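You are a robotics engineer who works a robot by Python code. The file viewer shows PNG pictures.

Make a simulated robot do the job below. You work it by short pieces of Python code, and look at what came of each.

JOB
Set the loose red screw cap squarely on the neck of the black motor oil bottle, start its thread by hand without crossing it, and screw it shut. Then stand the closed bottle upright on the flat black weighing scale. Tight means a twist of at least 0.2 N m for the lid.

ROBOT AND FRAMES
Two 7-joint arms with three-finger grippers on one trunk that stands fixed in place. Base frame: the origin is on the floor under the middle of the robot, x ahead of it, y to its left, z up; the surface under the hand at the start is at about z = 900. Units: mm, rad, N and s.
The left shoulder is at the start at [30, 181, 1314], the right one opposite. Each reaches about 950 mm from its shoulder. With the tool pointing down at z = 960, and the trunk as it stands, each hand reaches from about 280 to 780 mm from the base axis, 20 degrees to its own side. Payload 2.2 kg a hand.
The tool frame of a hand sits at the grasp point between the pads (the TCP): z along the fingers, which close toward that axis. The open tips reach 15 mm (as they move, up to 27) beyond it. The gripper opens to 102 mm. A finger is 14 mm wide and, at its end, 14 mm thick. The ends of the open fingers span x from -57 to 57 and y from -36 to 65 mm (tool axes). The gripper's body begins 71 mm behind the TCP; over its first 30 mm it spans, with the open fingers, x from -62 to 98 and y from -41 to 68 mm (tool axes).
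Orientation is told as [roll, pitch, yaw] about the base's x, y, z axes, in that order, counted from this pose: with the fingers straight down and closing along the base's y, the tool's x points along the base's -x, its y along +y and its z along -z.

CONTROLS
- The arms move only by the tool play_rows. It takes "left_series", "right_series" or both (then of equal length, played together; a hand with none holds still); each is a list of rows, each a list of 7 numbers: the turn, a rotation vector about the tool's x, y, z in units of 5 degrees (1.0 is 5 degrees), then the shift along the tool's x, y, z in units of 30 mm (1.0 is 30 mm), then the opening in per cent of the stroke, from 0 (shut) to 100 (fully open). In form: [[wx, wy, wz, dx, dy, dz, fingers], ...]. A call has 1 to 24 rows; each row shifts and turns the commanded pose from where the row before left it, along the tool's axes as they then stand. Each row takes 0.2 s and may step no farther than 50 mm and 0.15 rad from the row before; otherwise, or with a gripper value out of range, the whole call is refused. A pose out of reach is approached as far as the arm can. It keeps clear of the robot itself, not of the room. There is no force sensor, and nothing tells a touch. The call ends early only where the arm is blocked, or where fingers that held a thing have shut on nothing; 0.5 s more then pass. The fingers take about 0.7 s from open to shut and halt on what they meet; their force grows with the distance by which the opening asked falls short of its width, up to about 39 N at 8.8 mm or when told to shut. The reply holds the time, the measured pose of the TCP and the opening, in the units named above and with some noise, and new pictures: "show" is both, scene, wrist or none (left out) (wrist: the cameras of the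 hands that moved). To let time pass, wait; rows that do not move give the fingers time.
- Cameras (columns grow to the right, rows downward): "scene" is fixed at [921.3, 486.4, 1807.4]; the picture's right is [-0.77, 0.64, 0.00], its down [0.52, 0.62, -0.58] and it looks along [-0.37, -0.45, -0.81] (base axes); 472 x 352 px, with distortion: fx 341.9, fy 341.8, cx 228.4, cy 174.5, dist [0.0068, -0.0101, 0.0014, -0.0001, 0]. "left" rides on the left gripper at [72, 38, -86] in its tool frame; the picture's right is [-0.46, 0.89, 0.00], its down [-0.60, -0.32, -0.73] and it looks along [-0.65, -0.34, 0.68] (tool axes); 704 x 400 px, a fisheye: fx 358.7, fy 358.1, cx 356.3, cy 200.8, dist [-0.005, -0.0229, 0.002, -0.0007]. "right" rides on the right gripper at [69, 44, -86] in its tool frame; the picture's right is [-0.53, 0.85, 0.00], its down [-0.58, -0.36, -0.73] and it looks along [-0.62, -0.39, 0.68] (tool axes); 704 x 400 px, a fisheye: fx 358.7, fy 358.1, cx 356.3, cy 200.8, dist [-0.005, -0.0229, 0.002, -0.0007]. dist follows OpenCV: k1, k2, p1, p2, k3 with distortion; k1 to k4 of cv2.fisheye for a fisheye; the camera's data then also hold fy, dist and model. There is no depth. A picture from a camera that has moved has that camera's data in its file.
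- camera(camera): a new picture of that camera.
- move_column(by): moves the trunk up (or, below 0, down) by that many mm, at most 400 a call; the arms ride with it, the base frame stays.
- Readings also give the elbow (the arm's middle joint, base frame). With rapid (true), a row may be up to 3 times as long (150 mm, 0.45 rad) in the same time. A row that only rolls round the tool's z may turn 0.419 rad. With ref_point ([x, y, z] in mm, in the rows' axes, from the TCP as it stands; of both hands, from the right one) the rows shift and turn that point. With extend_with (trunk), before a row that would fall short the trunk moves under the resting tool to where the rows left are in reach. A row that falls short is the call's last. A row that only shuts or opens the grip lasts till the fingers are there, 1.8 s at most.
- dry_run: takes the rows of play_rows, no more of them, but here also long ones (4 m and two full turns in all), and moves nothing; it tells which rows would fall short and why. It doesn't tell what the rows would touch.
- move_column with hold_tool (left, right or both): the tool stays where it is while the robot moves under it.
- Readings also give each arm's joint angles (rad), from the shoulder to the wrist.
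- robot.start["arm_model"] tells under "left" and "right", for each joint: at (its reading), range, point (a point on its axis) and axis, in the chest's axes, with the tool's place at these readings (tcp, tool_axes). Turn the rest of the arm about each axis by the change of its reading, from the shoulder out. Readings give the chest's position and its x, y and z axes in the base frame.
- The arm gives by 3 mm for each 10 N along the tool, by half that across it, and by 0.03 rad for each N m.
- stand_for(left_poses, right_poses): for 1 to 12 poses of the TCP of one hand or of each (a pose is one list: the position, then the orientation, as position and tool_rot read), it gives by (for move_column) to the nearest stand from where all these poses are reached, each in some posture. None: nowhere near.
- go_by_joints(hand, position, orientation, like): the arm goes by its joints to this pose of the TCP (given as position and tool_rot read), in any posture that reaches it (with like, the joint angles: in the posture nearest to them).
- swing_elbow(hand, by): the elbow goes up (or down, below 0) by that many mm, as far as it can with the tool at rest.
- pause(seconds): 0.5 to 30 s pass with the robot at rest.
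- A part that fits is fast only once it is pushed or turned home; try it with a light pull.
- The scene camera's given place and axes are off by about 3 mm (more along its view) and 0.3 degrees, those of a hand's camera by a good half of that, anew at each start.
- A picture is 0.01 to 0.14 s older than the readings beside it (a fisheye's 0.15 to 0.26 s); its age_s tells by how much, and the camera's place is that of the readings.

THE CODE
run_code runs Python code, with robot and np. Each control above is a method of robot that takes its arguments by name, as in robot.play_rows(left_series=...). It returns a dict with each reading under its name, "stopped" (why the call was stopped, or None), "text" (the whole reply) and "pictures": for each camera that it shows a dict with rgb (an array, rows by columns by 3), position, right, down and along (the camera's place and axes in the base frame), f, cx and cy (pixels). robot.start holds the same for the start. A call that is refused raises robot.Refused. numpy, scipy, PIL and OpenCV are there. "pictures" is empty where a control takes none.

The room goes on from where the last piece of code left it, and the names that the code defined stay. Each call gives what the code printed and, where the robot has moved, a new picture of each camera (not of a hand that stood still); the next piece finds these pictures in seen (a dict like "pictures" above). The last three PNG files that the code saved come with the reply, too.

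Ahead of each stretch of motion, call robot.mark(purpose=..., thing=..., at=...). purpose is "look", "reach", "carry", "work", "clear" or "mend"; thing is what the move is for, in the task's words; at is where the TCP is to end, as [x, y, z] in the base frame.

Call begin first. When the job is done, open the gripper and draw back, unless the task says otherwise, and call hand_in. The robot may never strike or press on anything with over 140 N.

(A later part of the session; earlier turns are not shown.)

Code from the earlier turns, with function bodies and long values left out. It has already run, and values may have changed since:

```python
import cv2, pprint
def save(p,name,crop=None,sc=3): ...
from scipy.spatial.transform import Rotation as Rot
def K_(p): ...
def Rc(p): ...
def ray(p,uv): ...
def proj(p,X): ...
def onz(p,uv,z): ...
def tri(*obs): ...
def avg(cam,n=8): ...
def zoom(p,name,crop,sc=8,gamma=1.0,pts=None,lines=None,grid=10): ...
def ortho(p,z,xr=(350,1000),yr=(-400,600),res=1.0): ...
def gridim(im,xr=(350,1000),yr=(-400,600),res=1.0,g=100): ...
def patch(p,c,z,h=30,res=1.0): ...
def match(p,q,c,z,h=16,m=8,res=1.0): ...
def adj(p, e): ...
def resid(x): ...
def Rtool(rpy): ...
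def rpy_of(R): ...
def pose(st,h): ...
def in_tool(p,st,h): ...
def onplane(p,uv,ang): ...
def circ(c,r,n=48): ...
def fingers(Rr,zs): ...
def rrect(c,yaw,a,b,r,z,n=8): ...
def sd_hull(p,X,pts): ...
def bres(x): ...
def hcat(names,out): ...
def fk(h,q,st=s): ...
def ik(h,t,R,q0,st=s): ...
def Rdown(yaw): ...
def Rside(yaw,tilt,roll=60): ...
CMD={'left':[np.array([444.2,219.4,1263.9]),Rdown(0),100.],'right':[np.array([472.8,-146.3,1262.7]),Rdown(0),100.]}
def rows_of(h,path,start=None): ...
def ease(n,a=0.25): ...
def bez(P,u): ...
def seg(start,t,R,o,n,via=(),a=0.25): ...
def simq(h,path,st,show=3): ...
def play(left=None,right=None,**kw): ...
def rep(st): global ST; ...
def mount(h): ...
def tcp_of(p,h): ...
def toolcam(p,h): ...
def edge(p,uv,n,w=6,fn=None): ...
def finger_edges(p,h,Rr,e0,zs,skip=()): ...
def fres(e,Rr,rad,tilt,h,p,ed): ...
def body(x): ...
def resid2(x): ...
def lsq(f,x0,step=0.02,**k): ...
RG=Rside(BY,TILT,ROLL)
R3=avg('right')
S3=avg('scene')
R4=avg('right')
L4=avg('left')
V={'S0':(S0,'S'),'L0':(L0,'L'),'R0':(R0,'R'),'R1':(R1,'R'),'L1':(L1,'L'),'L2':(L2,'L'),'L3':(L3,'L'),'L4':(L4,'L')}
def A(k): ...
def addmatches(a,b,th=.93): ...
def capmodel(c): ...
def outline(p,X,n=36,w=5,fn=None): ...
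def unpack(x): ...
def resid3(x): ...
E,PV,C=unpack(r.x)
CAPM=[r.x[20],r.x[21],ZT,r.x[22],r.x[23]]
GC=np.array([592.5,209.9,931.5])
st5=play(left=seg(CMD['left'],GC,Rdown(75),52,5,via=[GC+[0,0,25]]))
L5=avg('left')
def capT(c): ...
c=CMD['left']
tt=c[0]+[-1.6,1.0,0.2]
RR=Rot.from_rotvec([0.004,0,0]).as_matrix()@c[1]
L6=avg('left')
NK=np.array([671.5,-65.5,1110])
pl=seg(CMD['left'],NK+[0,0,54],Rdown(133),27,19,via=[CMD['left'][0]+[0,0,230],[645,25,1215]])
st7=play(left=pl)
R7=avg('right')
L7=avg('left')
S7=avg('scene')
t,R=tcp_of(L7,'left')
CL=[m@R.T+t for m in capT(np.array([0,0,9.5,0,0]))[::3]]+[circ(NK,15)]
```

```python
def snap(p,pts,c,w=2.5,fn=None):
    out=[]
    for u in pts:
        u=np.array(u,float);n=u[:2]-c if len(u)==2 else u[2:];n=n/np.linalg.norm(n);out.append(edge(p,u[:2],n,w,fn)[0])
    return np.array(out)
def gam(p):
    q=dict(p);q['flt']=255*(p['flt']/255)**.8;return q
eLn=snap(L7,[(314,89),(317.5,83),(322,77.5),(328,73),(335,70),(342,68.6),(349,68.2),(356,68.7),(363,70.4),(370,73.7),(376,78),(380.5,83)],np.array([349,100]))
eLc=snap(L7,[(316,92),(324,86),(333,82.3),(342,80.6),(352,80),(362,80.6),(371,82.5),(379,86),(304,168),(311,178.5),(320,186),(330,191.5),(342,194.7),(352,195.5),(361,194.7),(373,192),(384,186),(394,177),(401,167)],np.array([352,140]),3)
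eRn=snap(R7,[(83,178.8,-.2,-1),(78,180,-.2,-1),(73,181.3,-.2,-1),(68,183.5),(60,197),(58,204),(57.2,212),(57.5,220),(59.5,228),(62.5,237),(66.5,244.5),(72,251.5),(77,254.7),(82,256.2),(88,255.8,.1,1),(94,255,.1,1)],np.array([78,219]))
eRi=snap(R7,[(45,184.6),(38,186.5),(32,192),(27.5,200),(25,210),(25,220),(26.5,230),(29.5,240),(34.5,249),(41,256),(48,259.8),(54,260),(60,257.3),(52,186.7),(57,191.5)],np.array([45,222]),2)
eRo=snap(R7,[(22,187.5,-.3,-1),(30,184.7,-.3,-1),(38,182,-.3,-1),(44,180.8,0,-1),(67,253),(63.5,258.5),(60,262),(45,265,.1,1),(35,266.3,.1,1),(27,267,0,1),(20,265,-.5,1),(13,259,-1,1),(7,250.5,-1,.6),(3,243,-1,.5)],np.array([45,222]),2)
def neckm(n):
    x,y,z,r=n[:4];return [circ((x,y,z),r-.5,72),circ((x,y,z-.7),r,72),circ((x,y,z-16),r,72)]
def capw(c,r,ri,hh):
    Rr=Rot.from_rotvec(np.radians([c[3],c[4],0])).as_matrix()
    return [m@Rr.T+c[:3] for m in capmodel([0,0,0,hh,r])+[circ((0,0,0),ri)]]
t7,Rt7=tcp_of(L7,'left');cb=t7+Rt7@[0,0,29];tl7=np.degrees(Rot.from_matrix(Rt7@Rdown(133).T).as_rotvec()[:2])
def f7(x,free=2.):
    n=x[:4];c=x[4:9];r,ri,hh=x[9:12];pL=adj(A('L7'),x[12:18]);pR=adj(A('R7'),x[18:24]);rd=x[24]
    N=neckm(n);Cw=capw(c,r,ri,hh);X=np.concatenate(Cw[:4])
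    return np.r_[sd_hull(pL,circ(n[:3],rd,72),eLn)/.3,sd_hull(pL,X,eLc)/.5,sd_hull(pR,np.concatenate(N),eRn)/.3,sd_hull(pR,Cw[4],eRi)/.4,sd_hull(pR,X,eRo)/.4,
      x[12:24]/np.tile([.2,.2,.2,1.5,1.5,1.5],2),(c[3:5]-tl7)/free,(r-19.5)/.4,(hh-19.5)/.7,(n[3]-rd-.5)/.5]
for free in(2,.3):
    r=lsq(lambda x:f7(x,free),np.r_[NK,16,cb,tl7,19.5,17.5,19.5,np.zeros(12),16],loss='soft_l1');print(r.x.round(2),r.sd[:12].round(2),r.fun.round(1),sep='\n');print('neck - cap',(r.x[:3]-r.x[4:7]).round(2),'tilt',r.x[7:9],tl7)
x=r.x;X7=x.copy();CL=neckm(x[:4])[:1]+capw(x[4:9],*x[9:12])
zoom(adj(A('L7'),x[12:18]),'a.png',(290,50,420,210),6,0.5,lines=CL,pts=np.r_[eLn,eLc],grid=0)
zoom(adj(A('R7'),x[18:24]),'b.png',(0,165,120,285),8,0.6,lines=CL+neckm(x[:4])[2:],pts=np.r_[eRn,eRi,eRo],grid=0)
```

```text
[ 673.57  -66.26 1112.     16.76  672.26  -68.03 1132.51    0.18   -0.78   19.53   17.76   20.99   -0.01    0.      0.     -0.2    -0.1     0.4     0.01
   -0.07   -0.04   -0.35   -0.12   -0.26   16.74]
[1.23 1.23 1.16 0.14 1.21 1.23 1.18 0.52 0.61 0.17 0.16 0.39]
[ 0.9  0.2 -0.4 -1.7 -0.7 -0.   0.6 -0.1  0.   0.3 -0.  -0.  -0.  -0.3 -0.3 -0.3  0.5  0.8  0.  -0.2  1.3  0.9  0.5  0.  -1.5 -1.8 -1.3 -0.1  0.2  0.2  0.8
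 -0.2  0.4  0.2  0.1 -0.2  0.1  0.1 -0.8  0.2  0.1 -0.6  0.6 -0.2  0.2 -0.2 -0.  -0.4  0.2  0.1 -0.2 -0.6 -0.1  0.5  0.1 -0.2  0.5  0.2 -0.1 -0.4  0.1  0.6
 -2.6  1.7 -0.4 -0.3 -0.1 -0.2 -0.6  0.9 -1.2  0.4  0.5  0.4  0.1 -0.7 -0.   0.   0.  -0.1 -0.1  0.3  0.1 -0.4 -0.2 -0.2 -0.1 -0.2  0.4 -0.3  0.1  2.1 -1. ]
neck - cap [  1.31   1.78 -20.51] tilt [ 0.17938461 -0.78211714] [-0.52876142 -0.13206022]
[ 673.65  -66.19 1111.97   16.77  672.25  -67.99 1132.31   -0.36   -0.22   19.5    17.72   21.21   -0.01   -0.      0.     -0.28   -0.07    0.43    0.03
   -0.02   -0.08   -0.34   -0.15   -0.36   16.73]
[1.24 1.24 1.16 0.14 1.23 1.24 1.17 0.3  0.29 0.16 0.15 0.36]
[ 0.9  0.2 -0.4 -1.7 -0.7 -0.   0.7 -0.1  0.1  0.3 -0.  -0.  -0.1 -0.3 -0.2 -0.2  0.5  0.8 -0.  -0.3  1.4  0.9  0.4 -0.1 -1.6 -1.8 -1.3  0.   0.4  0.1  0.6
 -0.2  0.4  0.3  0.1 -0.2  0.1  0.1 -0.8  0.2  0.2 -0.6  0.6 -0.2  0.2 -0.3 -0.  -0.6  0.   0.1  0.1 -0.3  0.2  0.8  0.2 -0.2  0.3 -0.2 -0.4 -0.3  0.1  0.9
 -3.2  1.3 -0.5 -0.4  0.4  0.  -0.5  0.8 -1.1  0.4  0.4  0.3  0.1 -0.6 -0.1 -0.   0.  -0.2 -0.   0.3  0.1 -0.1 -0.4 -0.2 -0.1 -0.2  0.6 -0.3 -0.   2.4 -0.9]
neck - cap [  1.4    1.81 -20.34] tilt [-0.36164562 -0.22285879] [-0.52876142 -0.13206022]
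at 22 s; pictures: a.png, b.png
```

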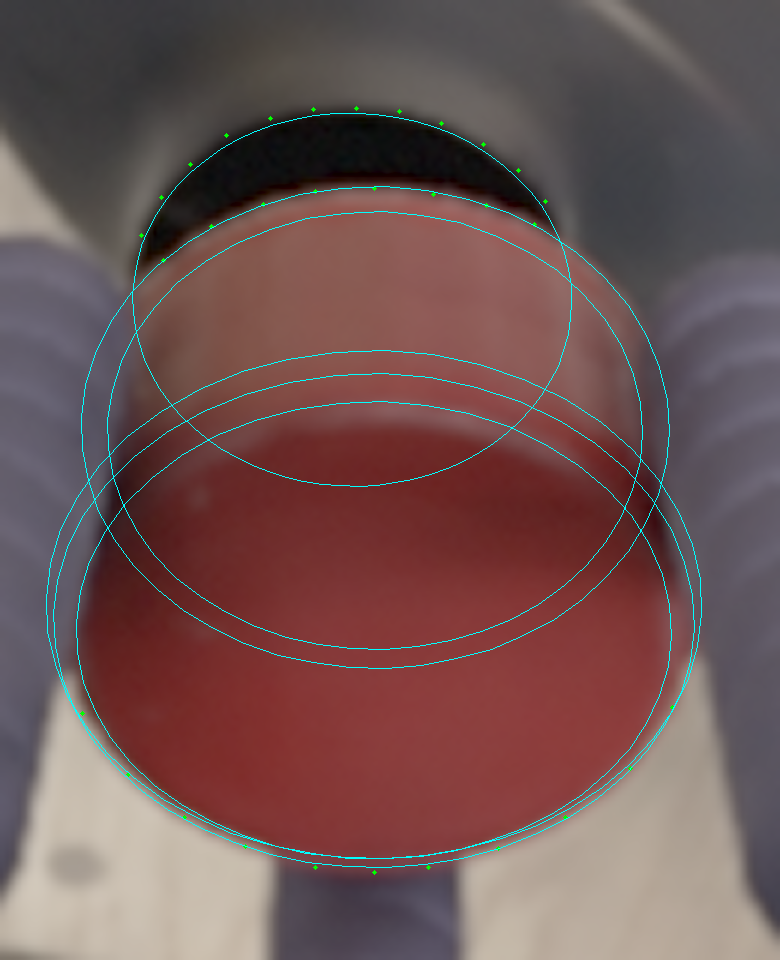

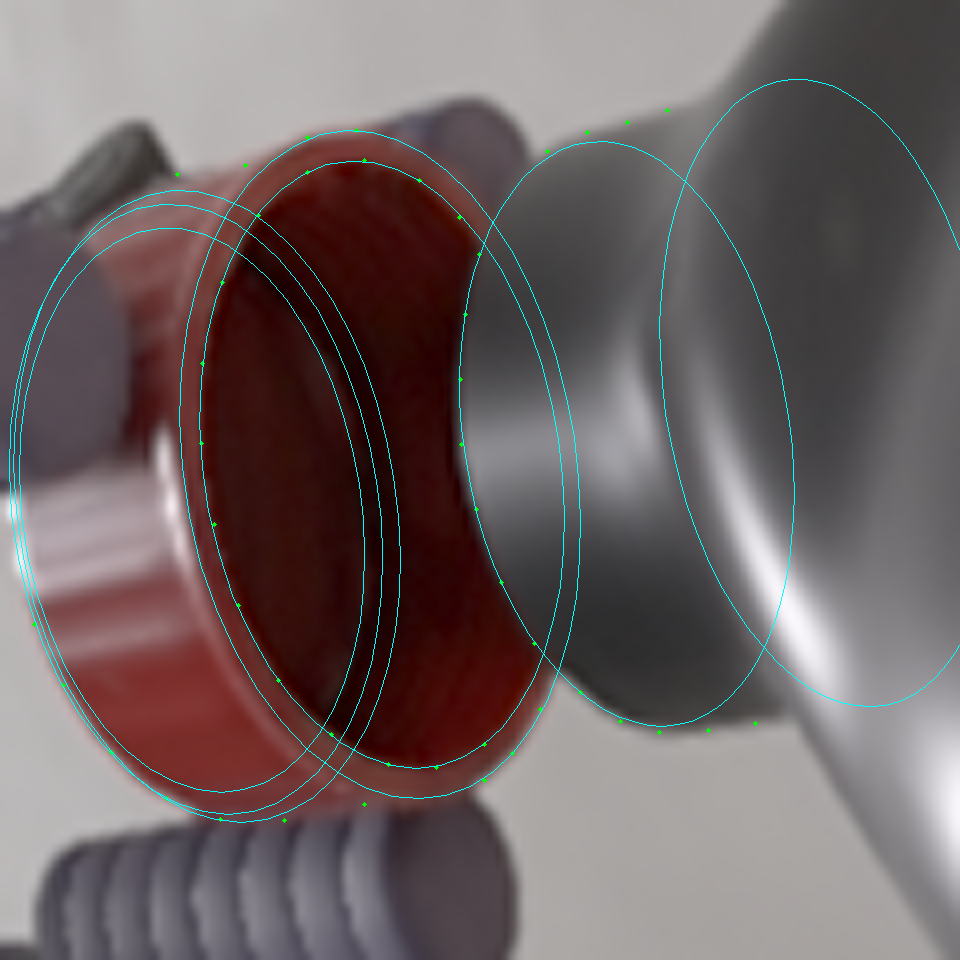

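```python
def moved(c,d,w=(0,0,0),ref=30.):
    t,R,o=c;R2=Rot.from_rotvec(w).as_matrix()@R;p=t+R[:,2]*ref+np.array(d,float)
    return p-R2[:,2]*ref,R2,o
robot.mark(purpose='carry',thing='red screw cap',at=[673.5,-66.2,1128.])
tg=moved(CMD['left'],[1.4,1.8,-17],[0.006,0.003,0])
st8=play(left=seg(CMD['left'],*tg,4))
def look(i):
    for k,c in(('R','right'),('L','left'),('S','scene')): V[k+str(i)]=(avg(c),k)
    t,R=tcp_of(V['L%s'%i][0],'left');print('left tcp',t.round(2),'axis tilt',(1000*R[:2,2]).round(1),'yaw',np.degrees(rpy_of(R)[2]).round(2),'cap bottom',(t+R[:,2]*30.4).round(2))
    t2,R2=tcp_of(V['R%s'%i][0],'right');print('right tcp',t2.round(2),(Rot.from_matrix(R2@RG.T).as_rotvec()*1000).round(1))
    return t,R
t8,Rt8=look(8);print('before',(t7+Rt7[:,2]*30.4).round(2))
x=X7.copy();x[4:7]+=(t8+Rt8[:,2]*30.4)-(t7+Rt7[:,2]*30.4)
CL=neckm(x[:4])[:1]+capw(x[4:9],*x[9:12])[::4]
zoom(adj(A('L8'),x[12:18]),'a.png',(290,50,420,210),6,0.5,lines=CL)
zoom(adj(A('R8'),x[18:24]),'b.png',(0,160,130,285),8,0.6,lines=CL)
```

```text
t 23.8 stopped None
left [ 674.8  -65.6 1148.4] err [ 1.8 -1.7  1.4] roterr(mrad) [-3.2 -4.5  1.7] open 35.5 q [-0.38, 1.103, 0.243, 0.661, -0.344, 1.283, 2.826]
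right [655.5 -72.5 990.4] err [-0.6  1.3 -1.6] roterr(mrad) [-3.   0.8  0.1] open 77.8 q [-0.199, 1.056, 0.771, 1.173, -2.529, 1.417, 0.639]
left tcp [ 673.62  -65.45 1148.41] axis tilt [3.1 3.5] yaw 133.19 cap bottom [ 673.72  -65.34 1118.01]
right tcp [655.34 -71.87 991.06] [-1.3  0.  -1.3]
before [ 672.08  -68.64 1132.33]
at 24 s; pictures: scene, left, a.png, b.png
```

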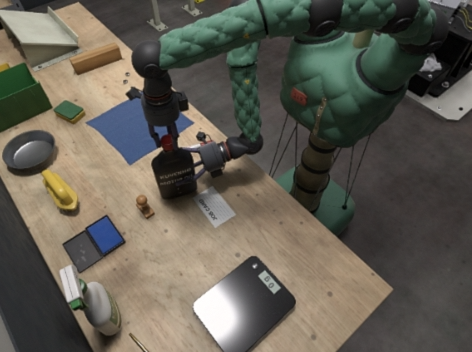

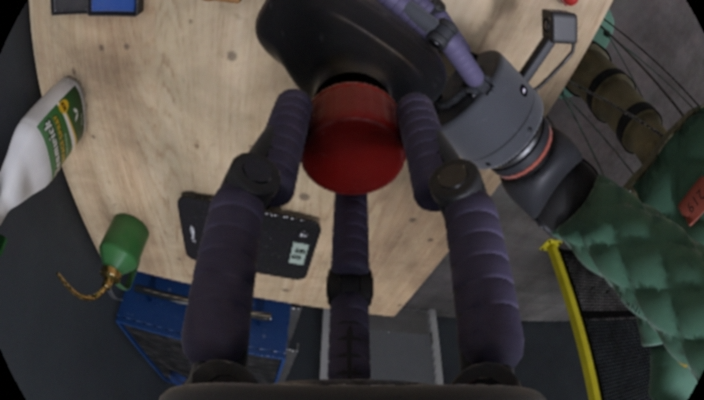

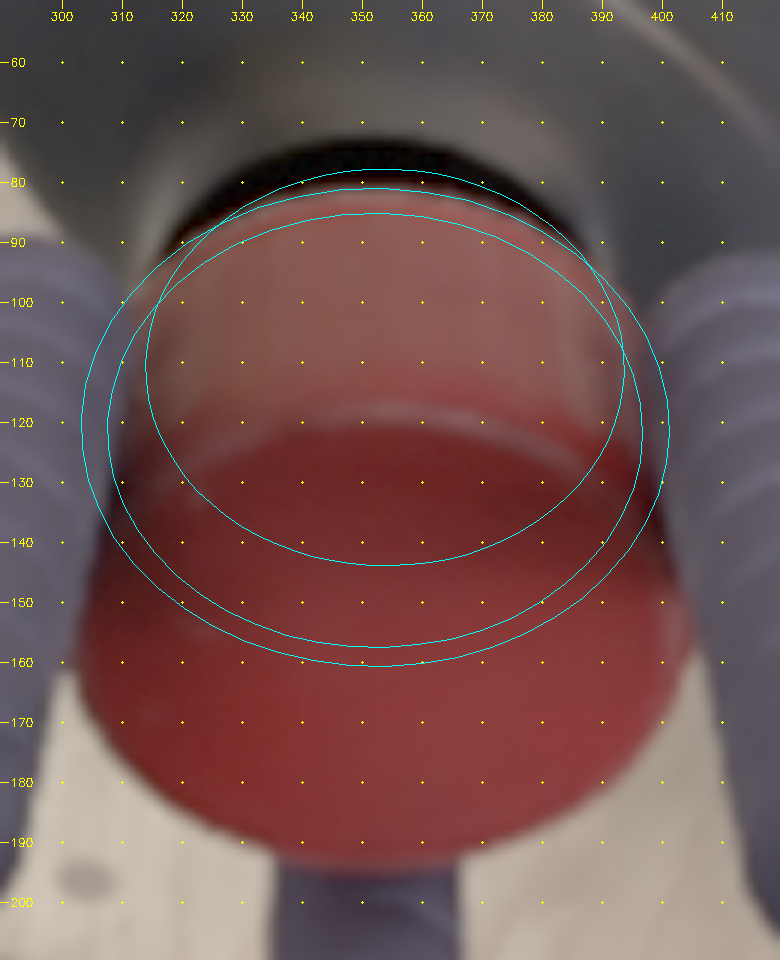

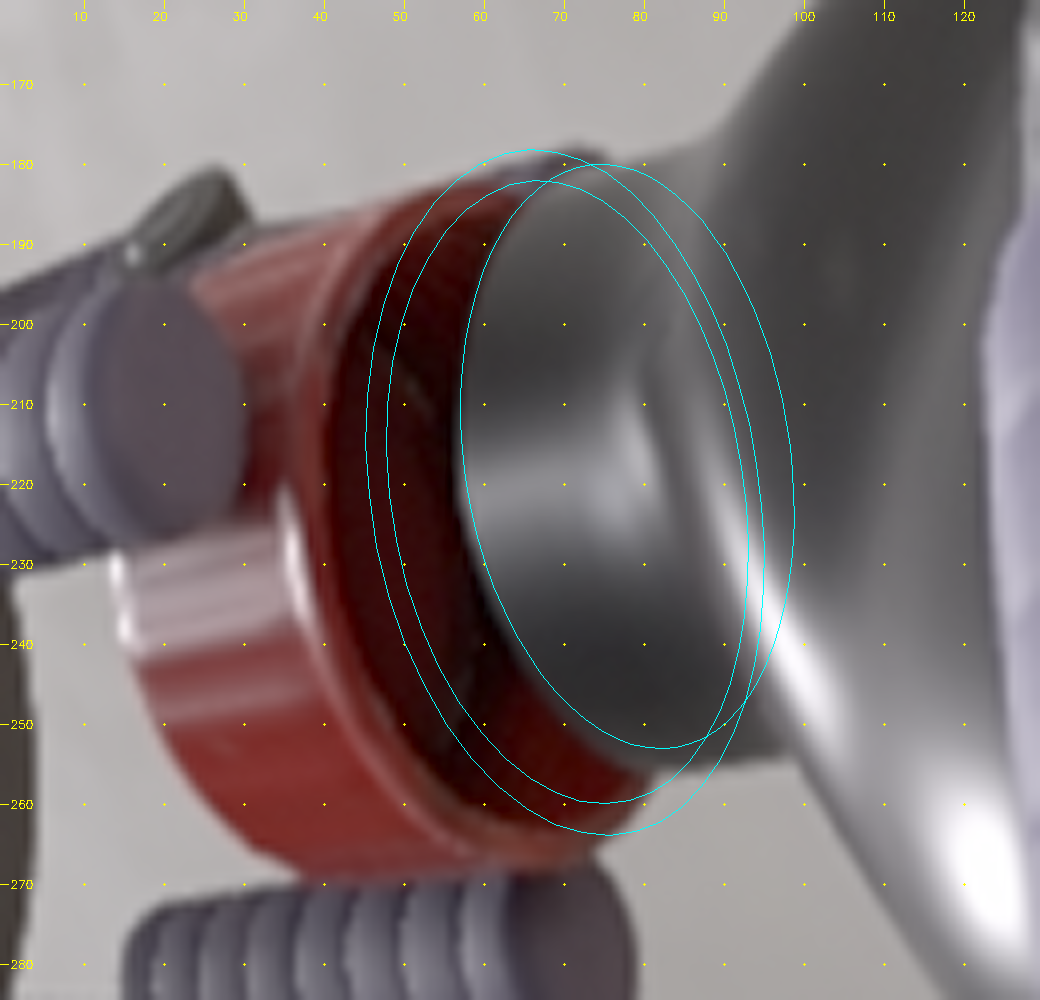

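```python
L8,R8=V['L8'][0],V['R8'][0]
eLn8=snap(L8,[(320,86),(324.5,81.5),(330,77.5),(337,74.5),(344,72.8),(351,72.2),(358,72.6),(365,74.3),(372,77),(378,80.7),(383,85.2)],np.array([351,110]),2)
eRi8=snap(R8,[(55,187),(49,192),(44,198.5),(41,206),(40,214),(40.3,223),(42,233),(45.5,243),(50,251.5),(55,258),(61,262),(68,263.5),(74,262)],np.array([62,225]),2)
eRo8=snap(R8,[(34,189.3,-.3,-1),(42,186.5,-.3,-1),(50,184.5,-.3,-1),(57,182.5,-.2,-1),(80,259),(76,264),(60,268.5,.1,1),(50,269.5,.1,1),(40,270,0,1),(32,267,-.5,1),(25,260.5,-1,1),(19,251.5,-1,.6),(15,242,-1,.5),(13,232,-1,.2)],np.array([62,225]),2)
t8b=t8+Rt8[:,2]*30.4;tl8=np.degrees(Rot.from_matrix(Rt8@Rdown(133).T).as_rotvec()[:2])
def f78(x):
    n=x[:4];c=x[4:9];r,ri,hh=x[9:12];pR=adj(A('R7'),x[18:24]);rd=x[24];c8=x[25:30];pL=adj(A('L8'),x[30:36]);pL7=adj(A('L7'),x[12:18])
    Cw=capw(c8,r,ri,hh);X=np.concatenate(Cw[:4])
    return np.r_[f7(x[:25],.5),sd_hull(pL,circ(n[:3],rd,72),eLn8)/.3,sd_hull(pL,X,eLc)/.5,sd_hull(pR,Cw[4],eRi8)/.4,sd_hull(pR,X,eRo8)/.4,x[30:36]/[.2,.2,.2,1.5,1.5,1.5],(c8[3:5]-tl8-c[3:5]+tl7)/.2,
        ((c8[:3]-pL['position'])@Rc(pL)-(c[:3]-pL7['position'])@Rc(pL7))/.05]
r=lsq(f78,np.r_[X7,t8b+[0,0,3],tl8,np.zeros(6)],loss='soft_l1');x=r.x;print(x.round(2),r.fun.round(1),sep='\n');print('neck-cap7',(x[:3]-x[4:7]).round(2),'neck-cap8',(x[:3]-x[25:28]).round(2),x[28:30])
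Cv=np.linalg.pinv(r.jac.T@r.jac);D=np.zeros((3,36));D[:,:3]=np.eye(3);D[:,25:28]=-np.eye(3);print('sd',np.sqrt(np.diag(D@Cv@D.T)))
X8=x.copy();CL=neckm(x[:4])[:1]+capw(x[25:30],*x[9:12])[::4]
zoom(adj(A('L8'),x[30:36]),'a.png',(290,50,420,210),6,0.5,lines=CL,pts=eLn8,grid=0)
pR=adj(A('R7'),x[18:24]);pR['flt']=R8['flt']
zoom(pR,'b.png',(0,160,130,285),8,0.6,lines=CL,pts=np.r_[eRi8,eRo8],grid=0)
print(L8['age_s'],R8['age_s'])
```

```text
[ 673.42  -66.31 1110.61   16.64  672.09  -68.05 1130.88   -0.12   -0.24   19.42   17.6    21.2    -0.05    0.06    0.05   -0.27   -1.29    1.75    0.05
   -0.04   -0.09    0.09   -0.29    0.53   16.64  672.76  -65.31 1121.37    0.6    -0.3     0.01    0.03   -0.01    0.9     2.16   -1.7 ]
[ 0.4 -0.2 -0.8 -2.  -0.9 -0.1  0.6 -0.2  0.   0.4 -0.  -0.  -0.1 -0.4 -0.2 -0.2  0.5  0.8  0.  -0.2  1.3  0.8  0.4 -0.  -1.5 -1.7 -1.2  0.   0.3  0.1  0.6
 -0.2  0.4  0.3  0.2 -0.3  0.1  0.1 -0.8  0.2  0.2 -0.6  0.6 -0.2  0.2 -0.3 -0.  -0.6 -0.   0.  -0.1 -0.4  0.1  0.8  0.3 -0.1  0.5  0.  -0.3 -0.4  0.2  0.9
 -2.6  1.7 -0.2 -0.   0.4  0.2 -0.3  1.  -1.1  0.5  0.8  0.9  0.7  0.  -0.2  0.3  0.2 -0.2 -0.9  1.2  0.2 -0.2 -0.5  0.1 -0.2  0.4  0.8 -0.2 -0.2  2.4 -1.
  1.   0.8 -0.3  0.3 -0.1  0.  -0.3 -0.3  0.5  0.2 -0.  -0.2 -0.4 -0.3 -0.3  0.5  0.8 -0.  -0.3  1.3  0.8  0.4  0.  -1.4 -1.6 -1.1  0.1  0.4  0.2  0.6  0.1
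  0.9  0.3 -1.  -1.1 -0.5 -0.3  0.5  0.3  0.4  0.3 -0.3 -0.7 -1.1 -0.9  1.1 -0.2 -0.1 -0.4 -0.3 -1.8  0.  -0.2  0.4  0.2 -1.4 -1.1  0.1  0.1 -0.1  0.6  1.4
 -1.1 -0.1 -0.   0.3  0.3  0.1]
neck-cap7 [  1.34   1.75 -20.27] neck-cap8 [  0.66  -1.   -10.76] [ 0.59867011 -0.29980145]
sd [0.12656325 0.09501165 0.22593032]
0.183 0.207
at 24 s; pictures: a.png, b.png
```

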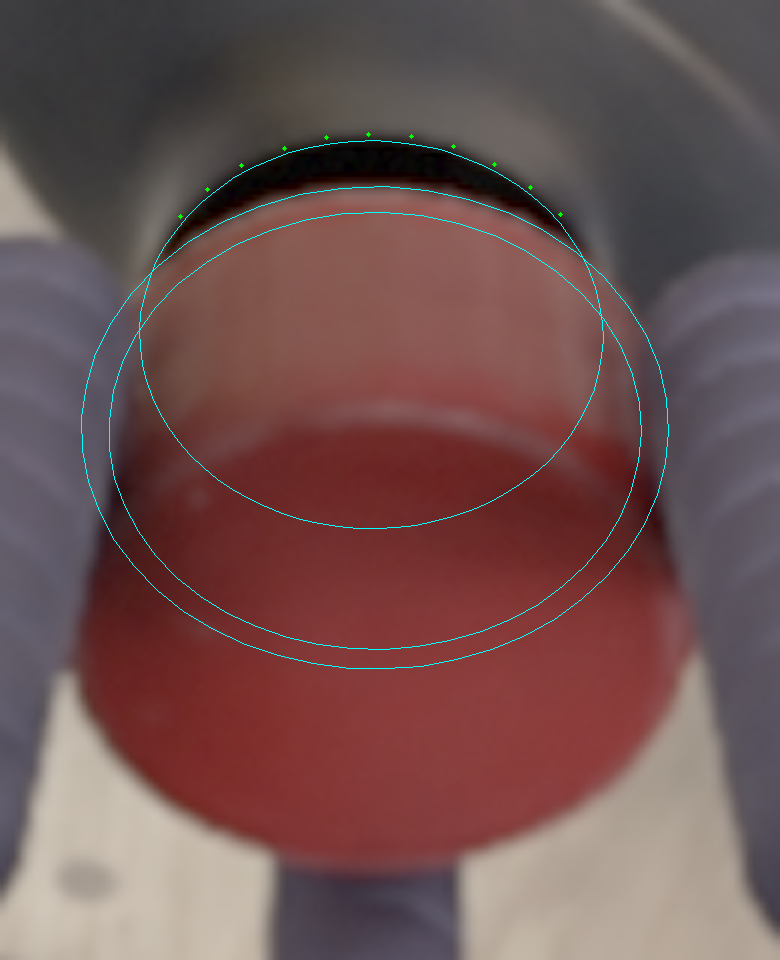

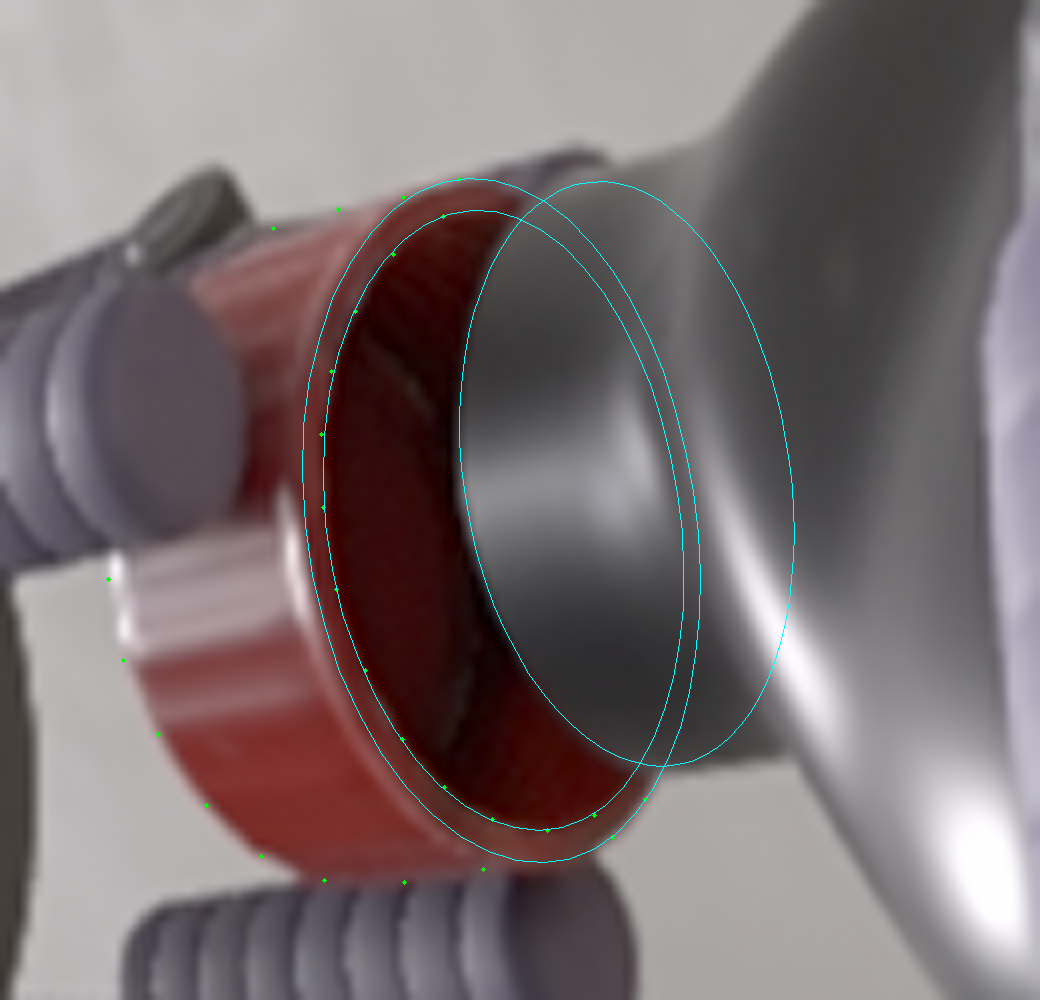

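```python
def shift(p,q,box):
    a=p['flt'].mean(2).astype(np.float32);b=q['flt'].mean(2).astype(np.float32)
    W=np.array([[1,0,box[0]],[0,1,box[1]]],np.float32)
    cc,W=cv2.findTransformECC(a[box[1]:box[3],box[0]:box[2]],b,W,cv2.MOTION_TRANSLATION,(3,100,1e-6),None,3)
    return (W[:,2]-box[:2]).round(2),round(cc,3)
S8=V['S8'][0]
print('knuckle',shift(S7,S8,(146,125,160,138)),'body',shift(S7,S8,(138,95,190,124)),'bottle',shift(S7,S8,(150,155,195,200)),'right hand',shift(S7,S8,(200,135,250,180)))
k=np.array([700,-65,1185.]);print('px per mm z',proj(A('S7'),k-[0,0,1])-proj(A('S7'),k),'y',proj(A('S7'),k+[0,1,0])-proj(A('S7'),k),'x',proj(A('S7'),k+[1,0,0])-proj(A('S7'),k))
print('R cam: label',shift(R7,R8,(290,70,440,190)),'card',shift(R7,R8,(580,300,650,390)),'L cam table',shift(L7,L8,(90,20,240,180)))
R8b=avg('right',4);print('again',shift(R8,R8b,(10,190,55,270)))
for st_ in(st7,st8): print(st_['chest position'],st_['chest axes'],fk('left',st_['left_joint angles'],st_)[0])
zoom(S7,'t1.png',(130,90,210,170),8,0.6);zoom(S8,'t2.png',(130,90,210,170),8,0.6);hcat(['t1.png','t2.png'],'a.png')
```

```text
knuckle (array([0.41, 3.1 ]), 0.996) body (array([0.57, 3.04]), 0.972) bottle (array([-0.11,  0.13]), 0.999) right hand (array([ 0.02, -0.02]), 0.999)
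px per mm z [0.07306456 0.27704788] y [0.22190183 0.23374181] x [-0.34758465  0.19533963]
R cam: label (array([0.02, 0.01]), 0.999) card (array([ 0.33, -0.47]), 0.999) L cam table (array([-0.6 ,  0.78]), 0.995)
again (array([0.04, 0.04]), 1.0)
[4.5, -1.0, 1313.0] [[1.0, 0.0, -0.0042], [0.0, 1.0, 0.0003], [0.0042, -0.0003, 1.0]] [ 668.13716402  -69.15927884 1166.34684154]
[5.6, -1.1, 1311.9] [[1.0, 0.0, -0.0037], [0.0, 1.0, 0.0002], [0.0037, -0.0002, 1.0]] [ 671.42690069  -66.44652613 1150.27193256]
at 24 s; pictures: a.png
```

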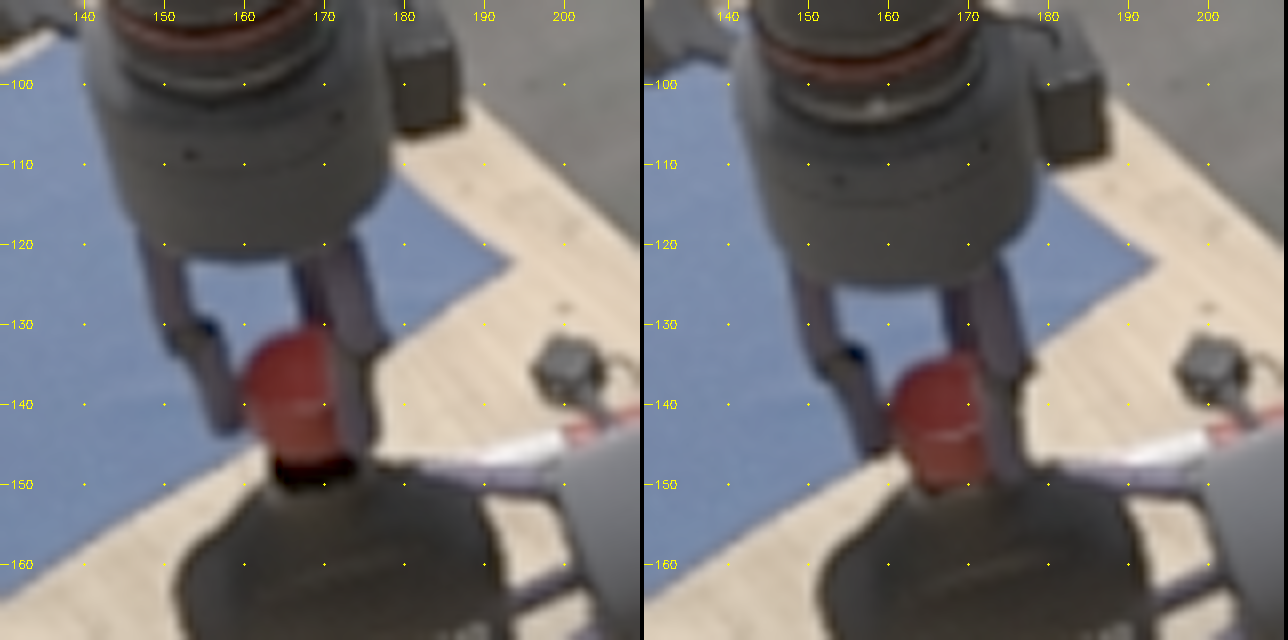

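```python
print('finger L',shift(L7,L8,(272,110,300,150)),'finger R',shift(L7,L8,(408,110,432,150)),'cap',shift(L7,L8,(315,100,390,175)),'6->7 cap',shift(L6,L7,(317,126,329,138)),shift(L7,L8,(317,126,329,138)))
pts=[(311,178.5),(320,186),(330,191.5),(373,192),(384,186),(394,177)]
print((snap(L8,pts,np.array([352,140]),3)-snap(L7,pts,np.array([352,140]),3)).round(2))
zoom(R7,'t1.png',(0,165,110,285),6,0.35,grid=0);zoom(R8,'t2.png',(0,165,110,285),6,0.35,grid=0);hcat(['t1.png','t2.png'],'a.png')
zoom(S8,'b.png',(110,0,472,230),4,0.7,grid=0)
print('R cam card 3->4',shift(R3,R4,(580,300,650,390)),'4->7',shift(R4,R7,(580,300,650,390)))
print('trunk 7->8',shift(S7,S8,(285,70,370,145)),'3->7',shift(S3,S7,(355,60,400,130)))
```

```text
finger L (array([0.48, 0.16]), 0.963) finger R (array([-0.09,  0.07]), 0.997) cap (array([-0.19, -0.22]), 0.998) 6->7 cap (array([ 1.94, -0.97]), 0.83) (array([-0.07,  0.37]), 0.994)
[[ 0.07 -0.07]
 [ 0.    0.  ]
 [ 0.    0.  ]
 [ 0.    0.  ]
 [ 0.06  0.08]
 [ 0.    0.  ]]
R cam card 3->4 (array([0.55, 0.37]), 0.999) 4->7 (array([-0.59,  2.52]), 0.907)
trunk 7->8 (array([ 0.22, -0.21]), 0.999) 3->7 (array([ 0.24, -1.88]), 0.57)
at 24 s; pictures: a.png, b.png
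```

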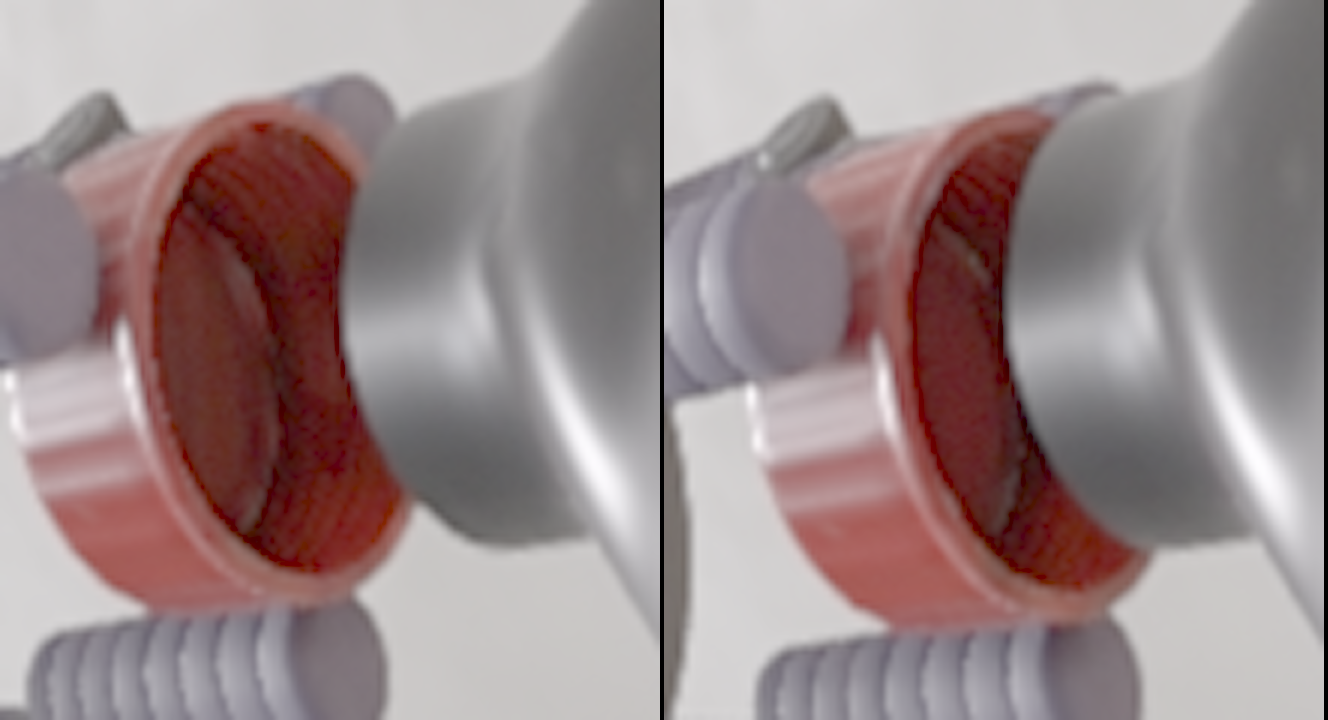

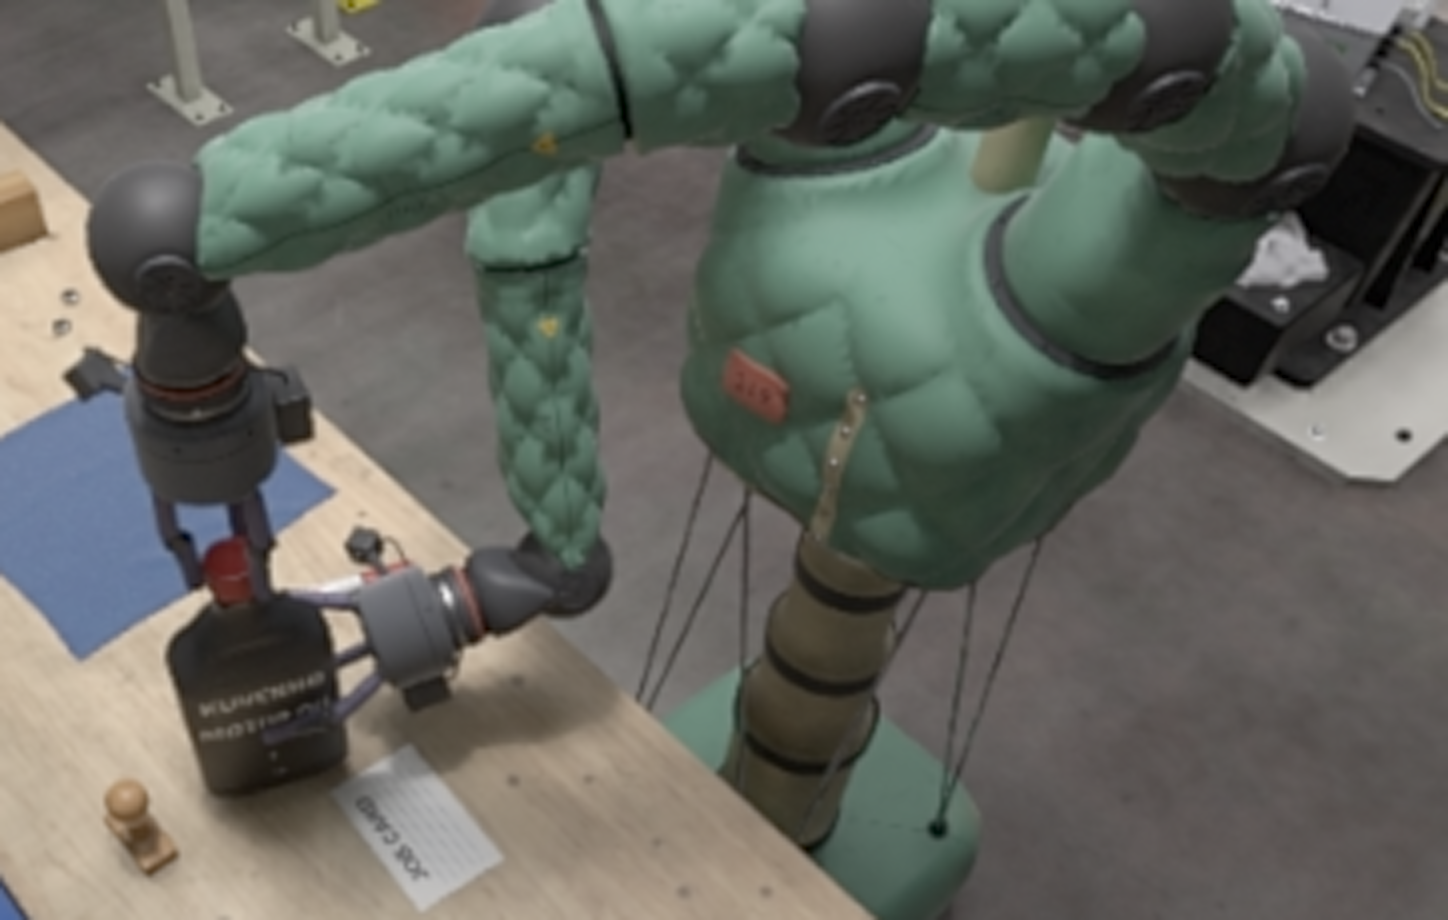

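```python
NECK=X8[:4].copy();CR,CRI,CH=X8[9:12];PR=adj(A('R7'),X8[18:24])
def withimg(p,q):
    p=dict(p);p['flt']=q['flt'];p['rgb']=q['rgb'];return p
def compare(i,j):
    a,b=V['S%s'%i][0],V['S%s'%j][0];print('scene: trunk',shift(a,b,(285,70,370,145)),'bottle',shift(a,b,(150,160,195,200)),'forearm',shift(a,b,(165,15,260,70)))
    a,b=V['R%s'%i][0],V['R%s'%j][0];print('R cam: label',shift(a,b,(290,70,440,190)),'card',shift(a,b,(580,300,650,390)))
tg=moved(CMD['left'],[0.2,-1.2,4.5])
st9=play(left=seg(CMD['left'],*tg,2));t9,Rt9=look(9);compare(7,8);compare(7,9);print(st9['chest axes'])
print('cap in R',shift(R8,V['R9'][0],(10,190,52,270)))
x=X8;CL=neckm(NECK)[:1]+capw(x[25:30],*x[9:12])[::4]
zoom(withimg(adj(A('L8'),x[30:36]),V['L9'][0]),'a.png',(290,50,420,210),6,0.5,lines=CL)
zoom(withimg(PR,V['R9'][0]),'b.png',(0,160,130,285),8,0.6,lines=CL)
```

```text
t 24.8 stopped None
left [ 674.   -66.1 1152.3] err [ 0.8 -1.   0.8] roterr(mrad) [-0.4 -4.6  3.7] open 35.5 q [-0.384, 1.1, 0.239, 0.661, -0.344, 1.292, 2.827]
right [655.4 -72.7 990.4] err [-0.7  1.1 -1.6] roterr(mrad) [-2.6  2.5 -0.9] open 77.8 q [-0.199, 1.052, 0.771, 1.175, -2.529, 1.417, 0.641]
left tcp [ 674.03  -65.59 1151.77] axis tilt [1.1 2.4] yaw 133.06 cap bottom [ 674.06  -65.52 1121.37]
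right tcp [655.24 -71.98 991.09] [-0.1  1.2 -1.6]
scene: trunk (array([ 0.22, -0.21]), 0.999) bottle (array([-0.12,  0.09]), 0.999) forearm (array([0.21, 3.62]), 0.955)
R cam: label (array([0.02, 0.01]), 0.999) card (array([ 0.33, -0.47]), 0.999)
scene: trunk (array([0.02, 0.  ]), 1.0) bottle (array([0.11, 0.01]), 0.998) forearm (array([-0.46,  4.18]), 0.953)
R cam: label (array([0.01, 0.01]), 0.999) card (array([-0.52,  0.15]), 0.998)
[[1.0, 0.0, -0.0042], [0.0, 1.0, 0.0003], [0.0042, -0.0003, 1.0]]
cap in R (array([ 3.73, -1.47]), 0.995)
at 25 s; pictures: scene, left, a.png, b.png
```

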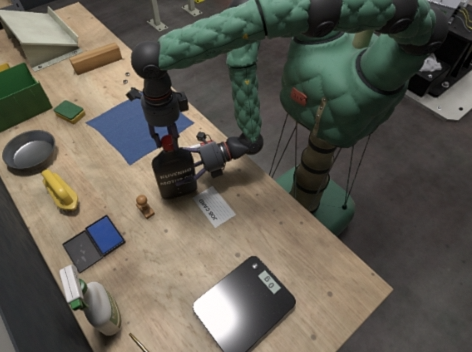

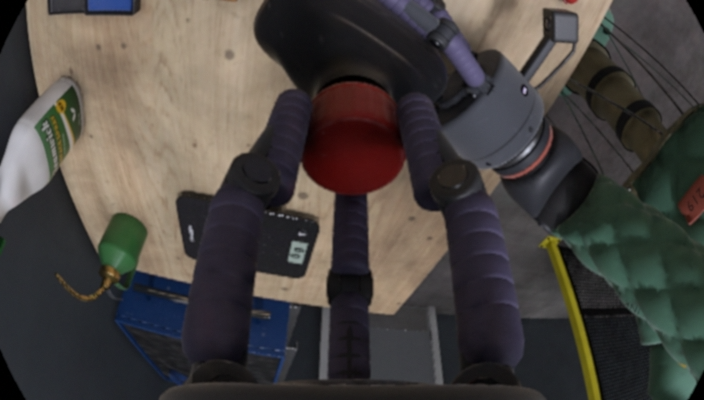

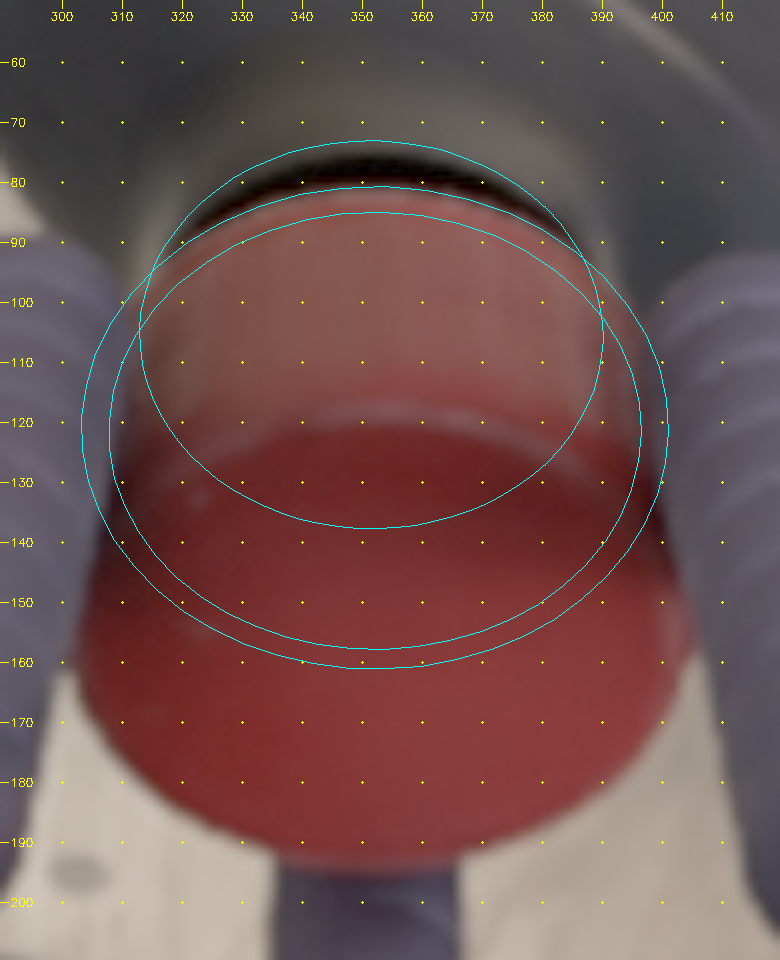

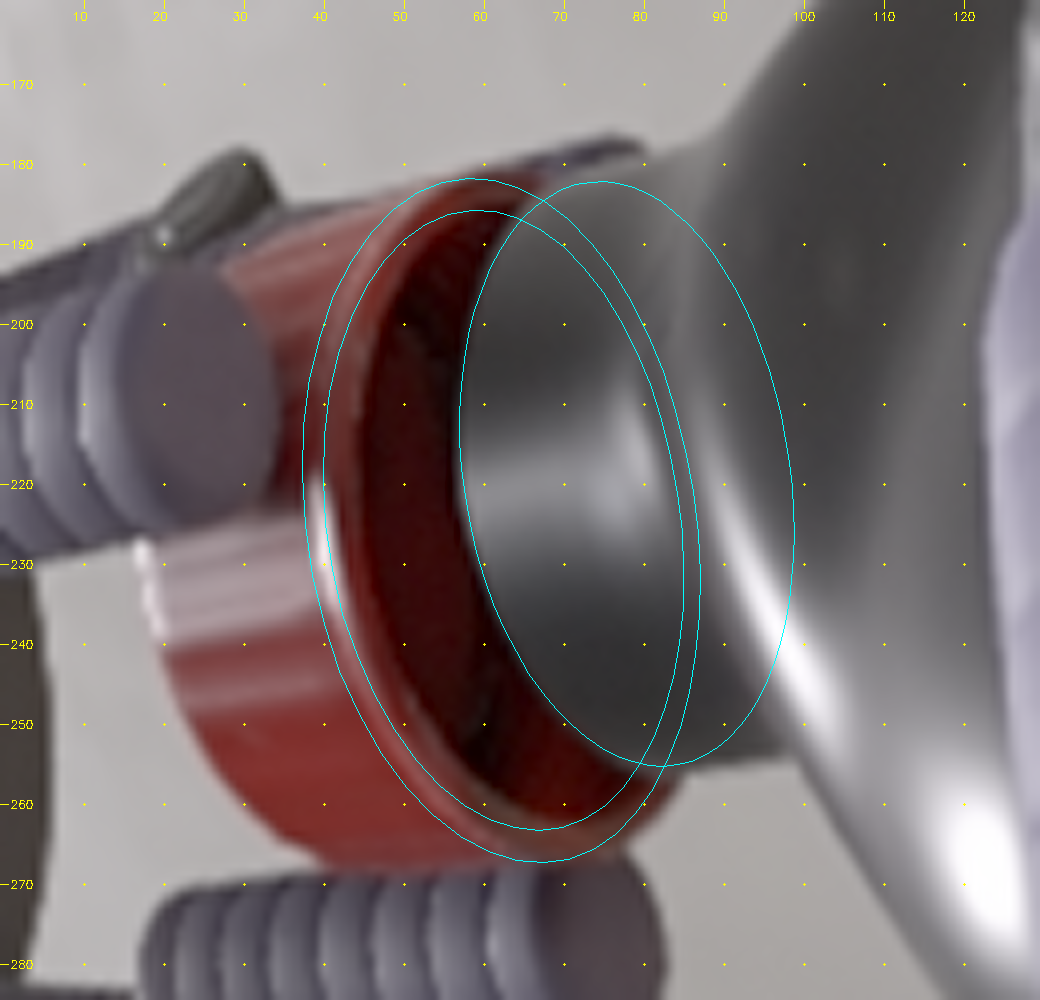

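```python
def arc_pts(p,q,X,angs,w=2):
    # edge points of picture q along the outline of X as camera p sees it, at the given picture angles
    h=cv2.convexHull(proj(p,X).astype(np.float32))[:,0].astype(float);h=np.r_[h,h[:1]]
    L=np.r_[0,np.cumsum(np.linalg.norm(np.diff(h,axis=0),axis=1))];ss=np.linspace(0,L[-1],400,endpoint=False)
    P=np.c_[np.interp(ss,L,h[:,0]),np.interp(ss,L,h[:,1])];c=P.mean(0);an=np.degrees(np.arctan2(*(P-c).T[::-1]));out=[]
    for a in angs:
        i=np.abs((an-a+180)%360-180).argmin();t=P[(i+2)%400]-P[i-2];out.append(edge(q,P[i],np.array([-t[1],t[0]])/np.linalg.norm(t),w)[0])
    return np.array(out)
CAPinL=(X8[25:28]-adj(A('L8'),X8[30:36])['position'])@Rc(adj(A('L8'),X8[30:36]))
def meas(i,c0,inner=range(95,256,10),outer=(70,80,90,100,110,120,130,140,150,160,240,250,260,270,280),useL=True,show=True):
    Rq=V['R%s'%i][0];Lq=V['L%s'%i][0];c=np.array(c0,float)
    t,R=tcp_of(Lq,'left');tl=np.degrees([R[1,2],-R[0,2]])+[.4,-.1]
    pL0=adj(A('L%s'%i),np.r_[X8[30:33],0,0,0])
    def pLof(c):
        p=dict(pL0);p['position']=c[:3]-Rc(p)@CAPinL;return p
    for it in range(3):
        Cw=capw(c,CR,CRI,CH);ei=arc_pts(PR,Rq,Cw[4],inner) if len(inner) else None;eo=arc_pts(PR,Rq,np.concatenate(Cw[:4]),outer)
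        el=arc_pts(pLof(c),Lq,circ(NECK[:3],X8[24],72),range(225,316,10),1.5) if useL else None
        def f(c):
            Cw=capw(c,CR,CRI,CH);o=[sd_hull(PR,np.concatenate(Cw[:4]),eo)/.4,(c[3:5]-tl)/.5,(c[:2]-NECK[:2])/1.]
            if ei is not None:o.append(sd_hull(PR,Cw[4],ei)/.4)
            if useL:o.append(sd_hull(pLof(c),circ(NECK[:3],X8[24],72),el)/.3)
            return np.concatenate(o)
        r=lsq(f,c,loss='soft_l1');c=r.x
    print('cap-neck',(c[:3]-NECK[:3]).round(2),'tilt',c[3:].round(2),'sd',r.sd.round(2),'rms',r.fun.std().round(2))
    if show: zoom(withimg(PR,Rq),'b.png',(0,160,140,290),8,0.6,lines=capw(c,CR,CRI,CH)[::2],pts=eo if ei is None else np.r_[ei,eo],grid=0)
    return c
c9=meas(9,X8[25:30]+[.6,-.8,-2.6,0,0]);print(CMD['left'][0])
```

```text
cap-neck [-0.31  0.96  8.01] tilt [1.35 0.14] sd [0.09 0.05 0.12 0.46 0.36] rms 0.91
[ 673.18999933  -65.07999865 1151.499325  ]
at 25 s; pictures: b.png
```

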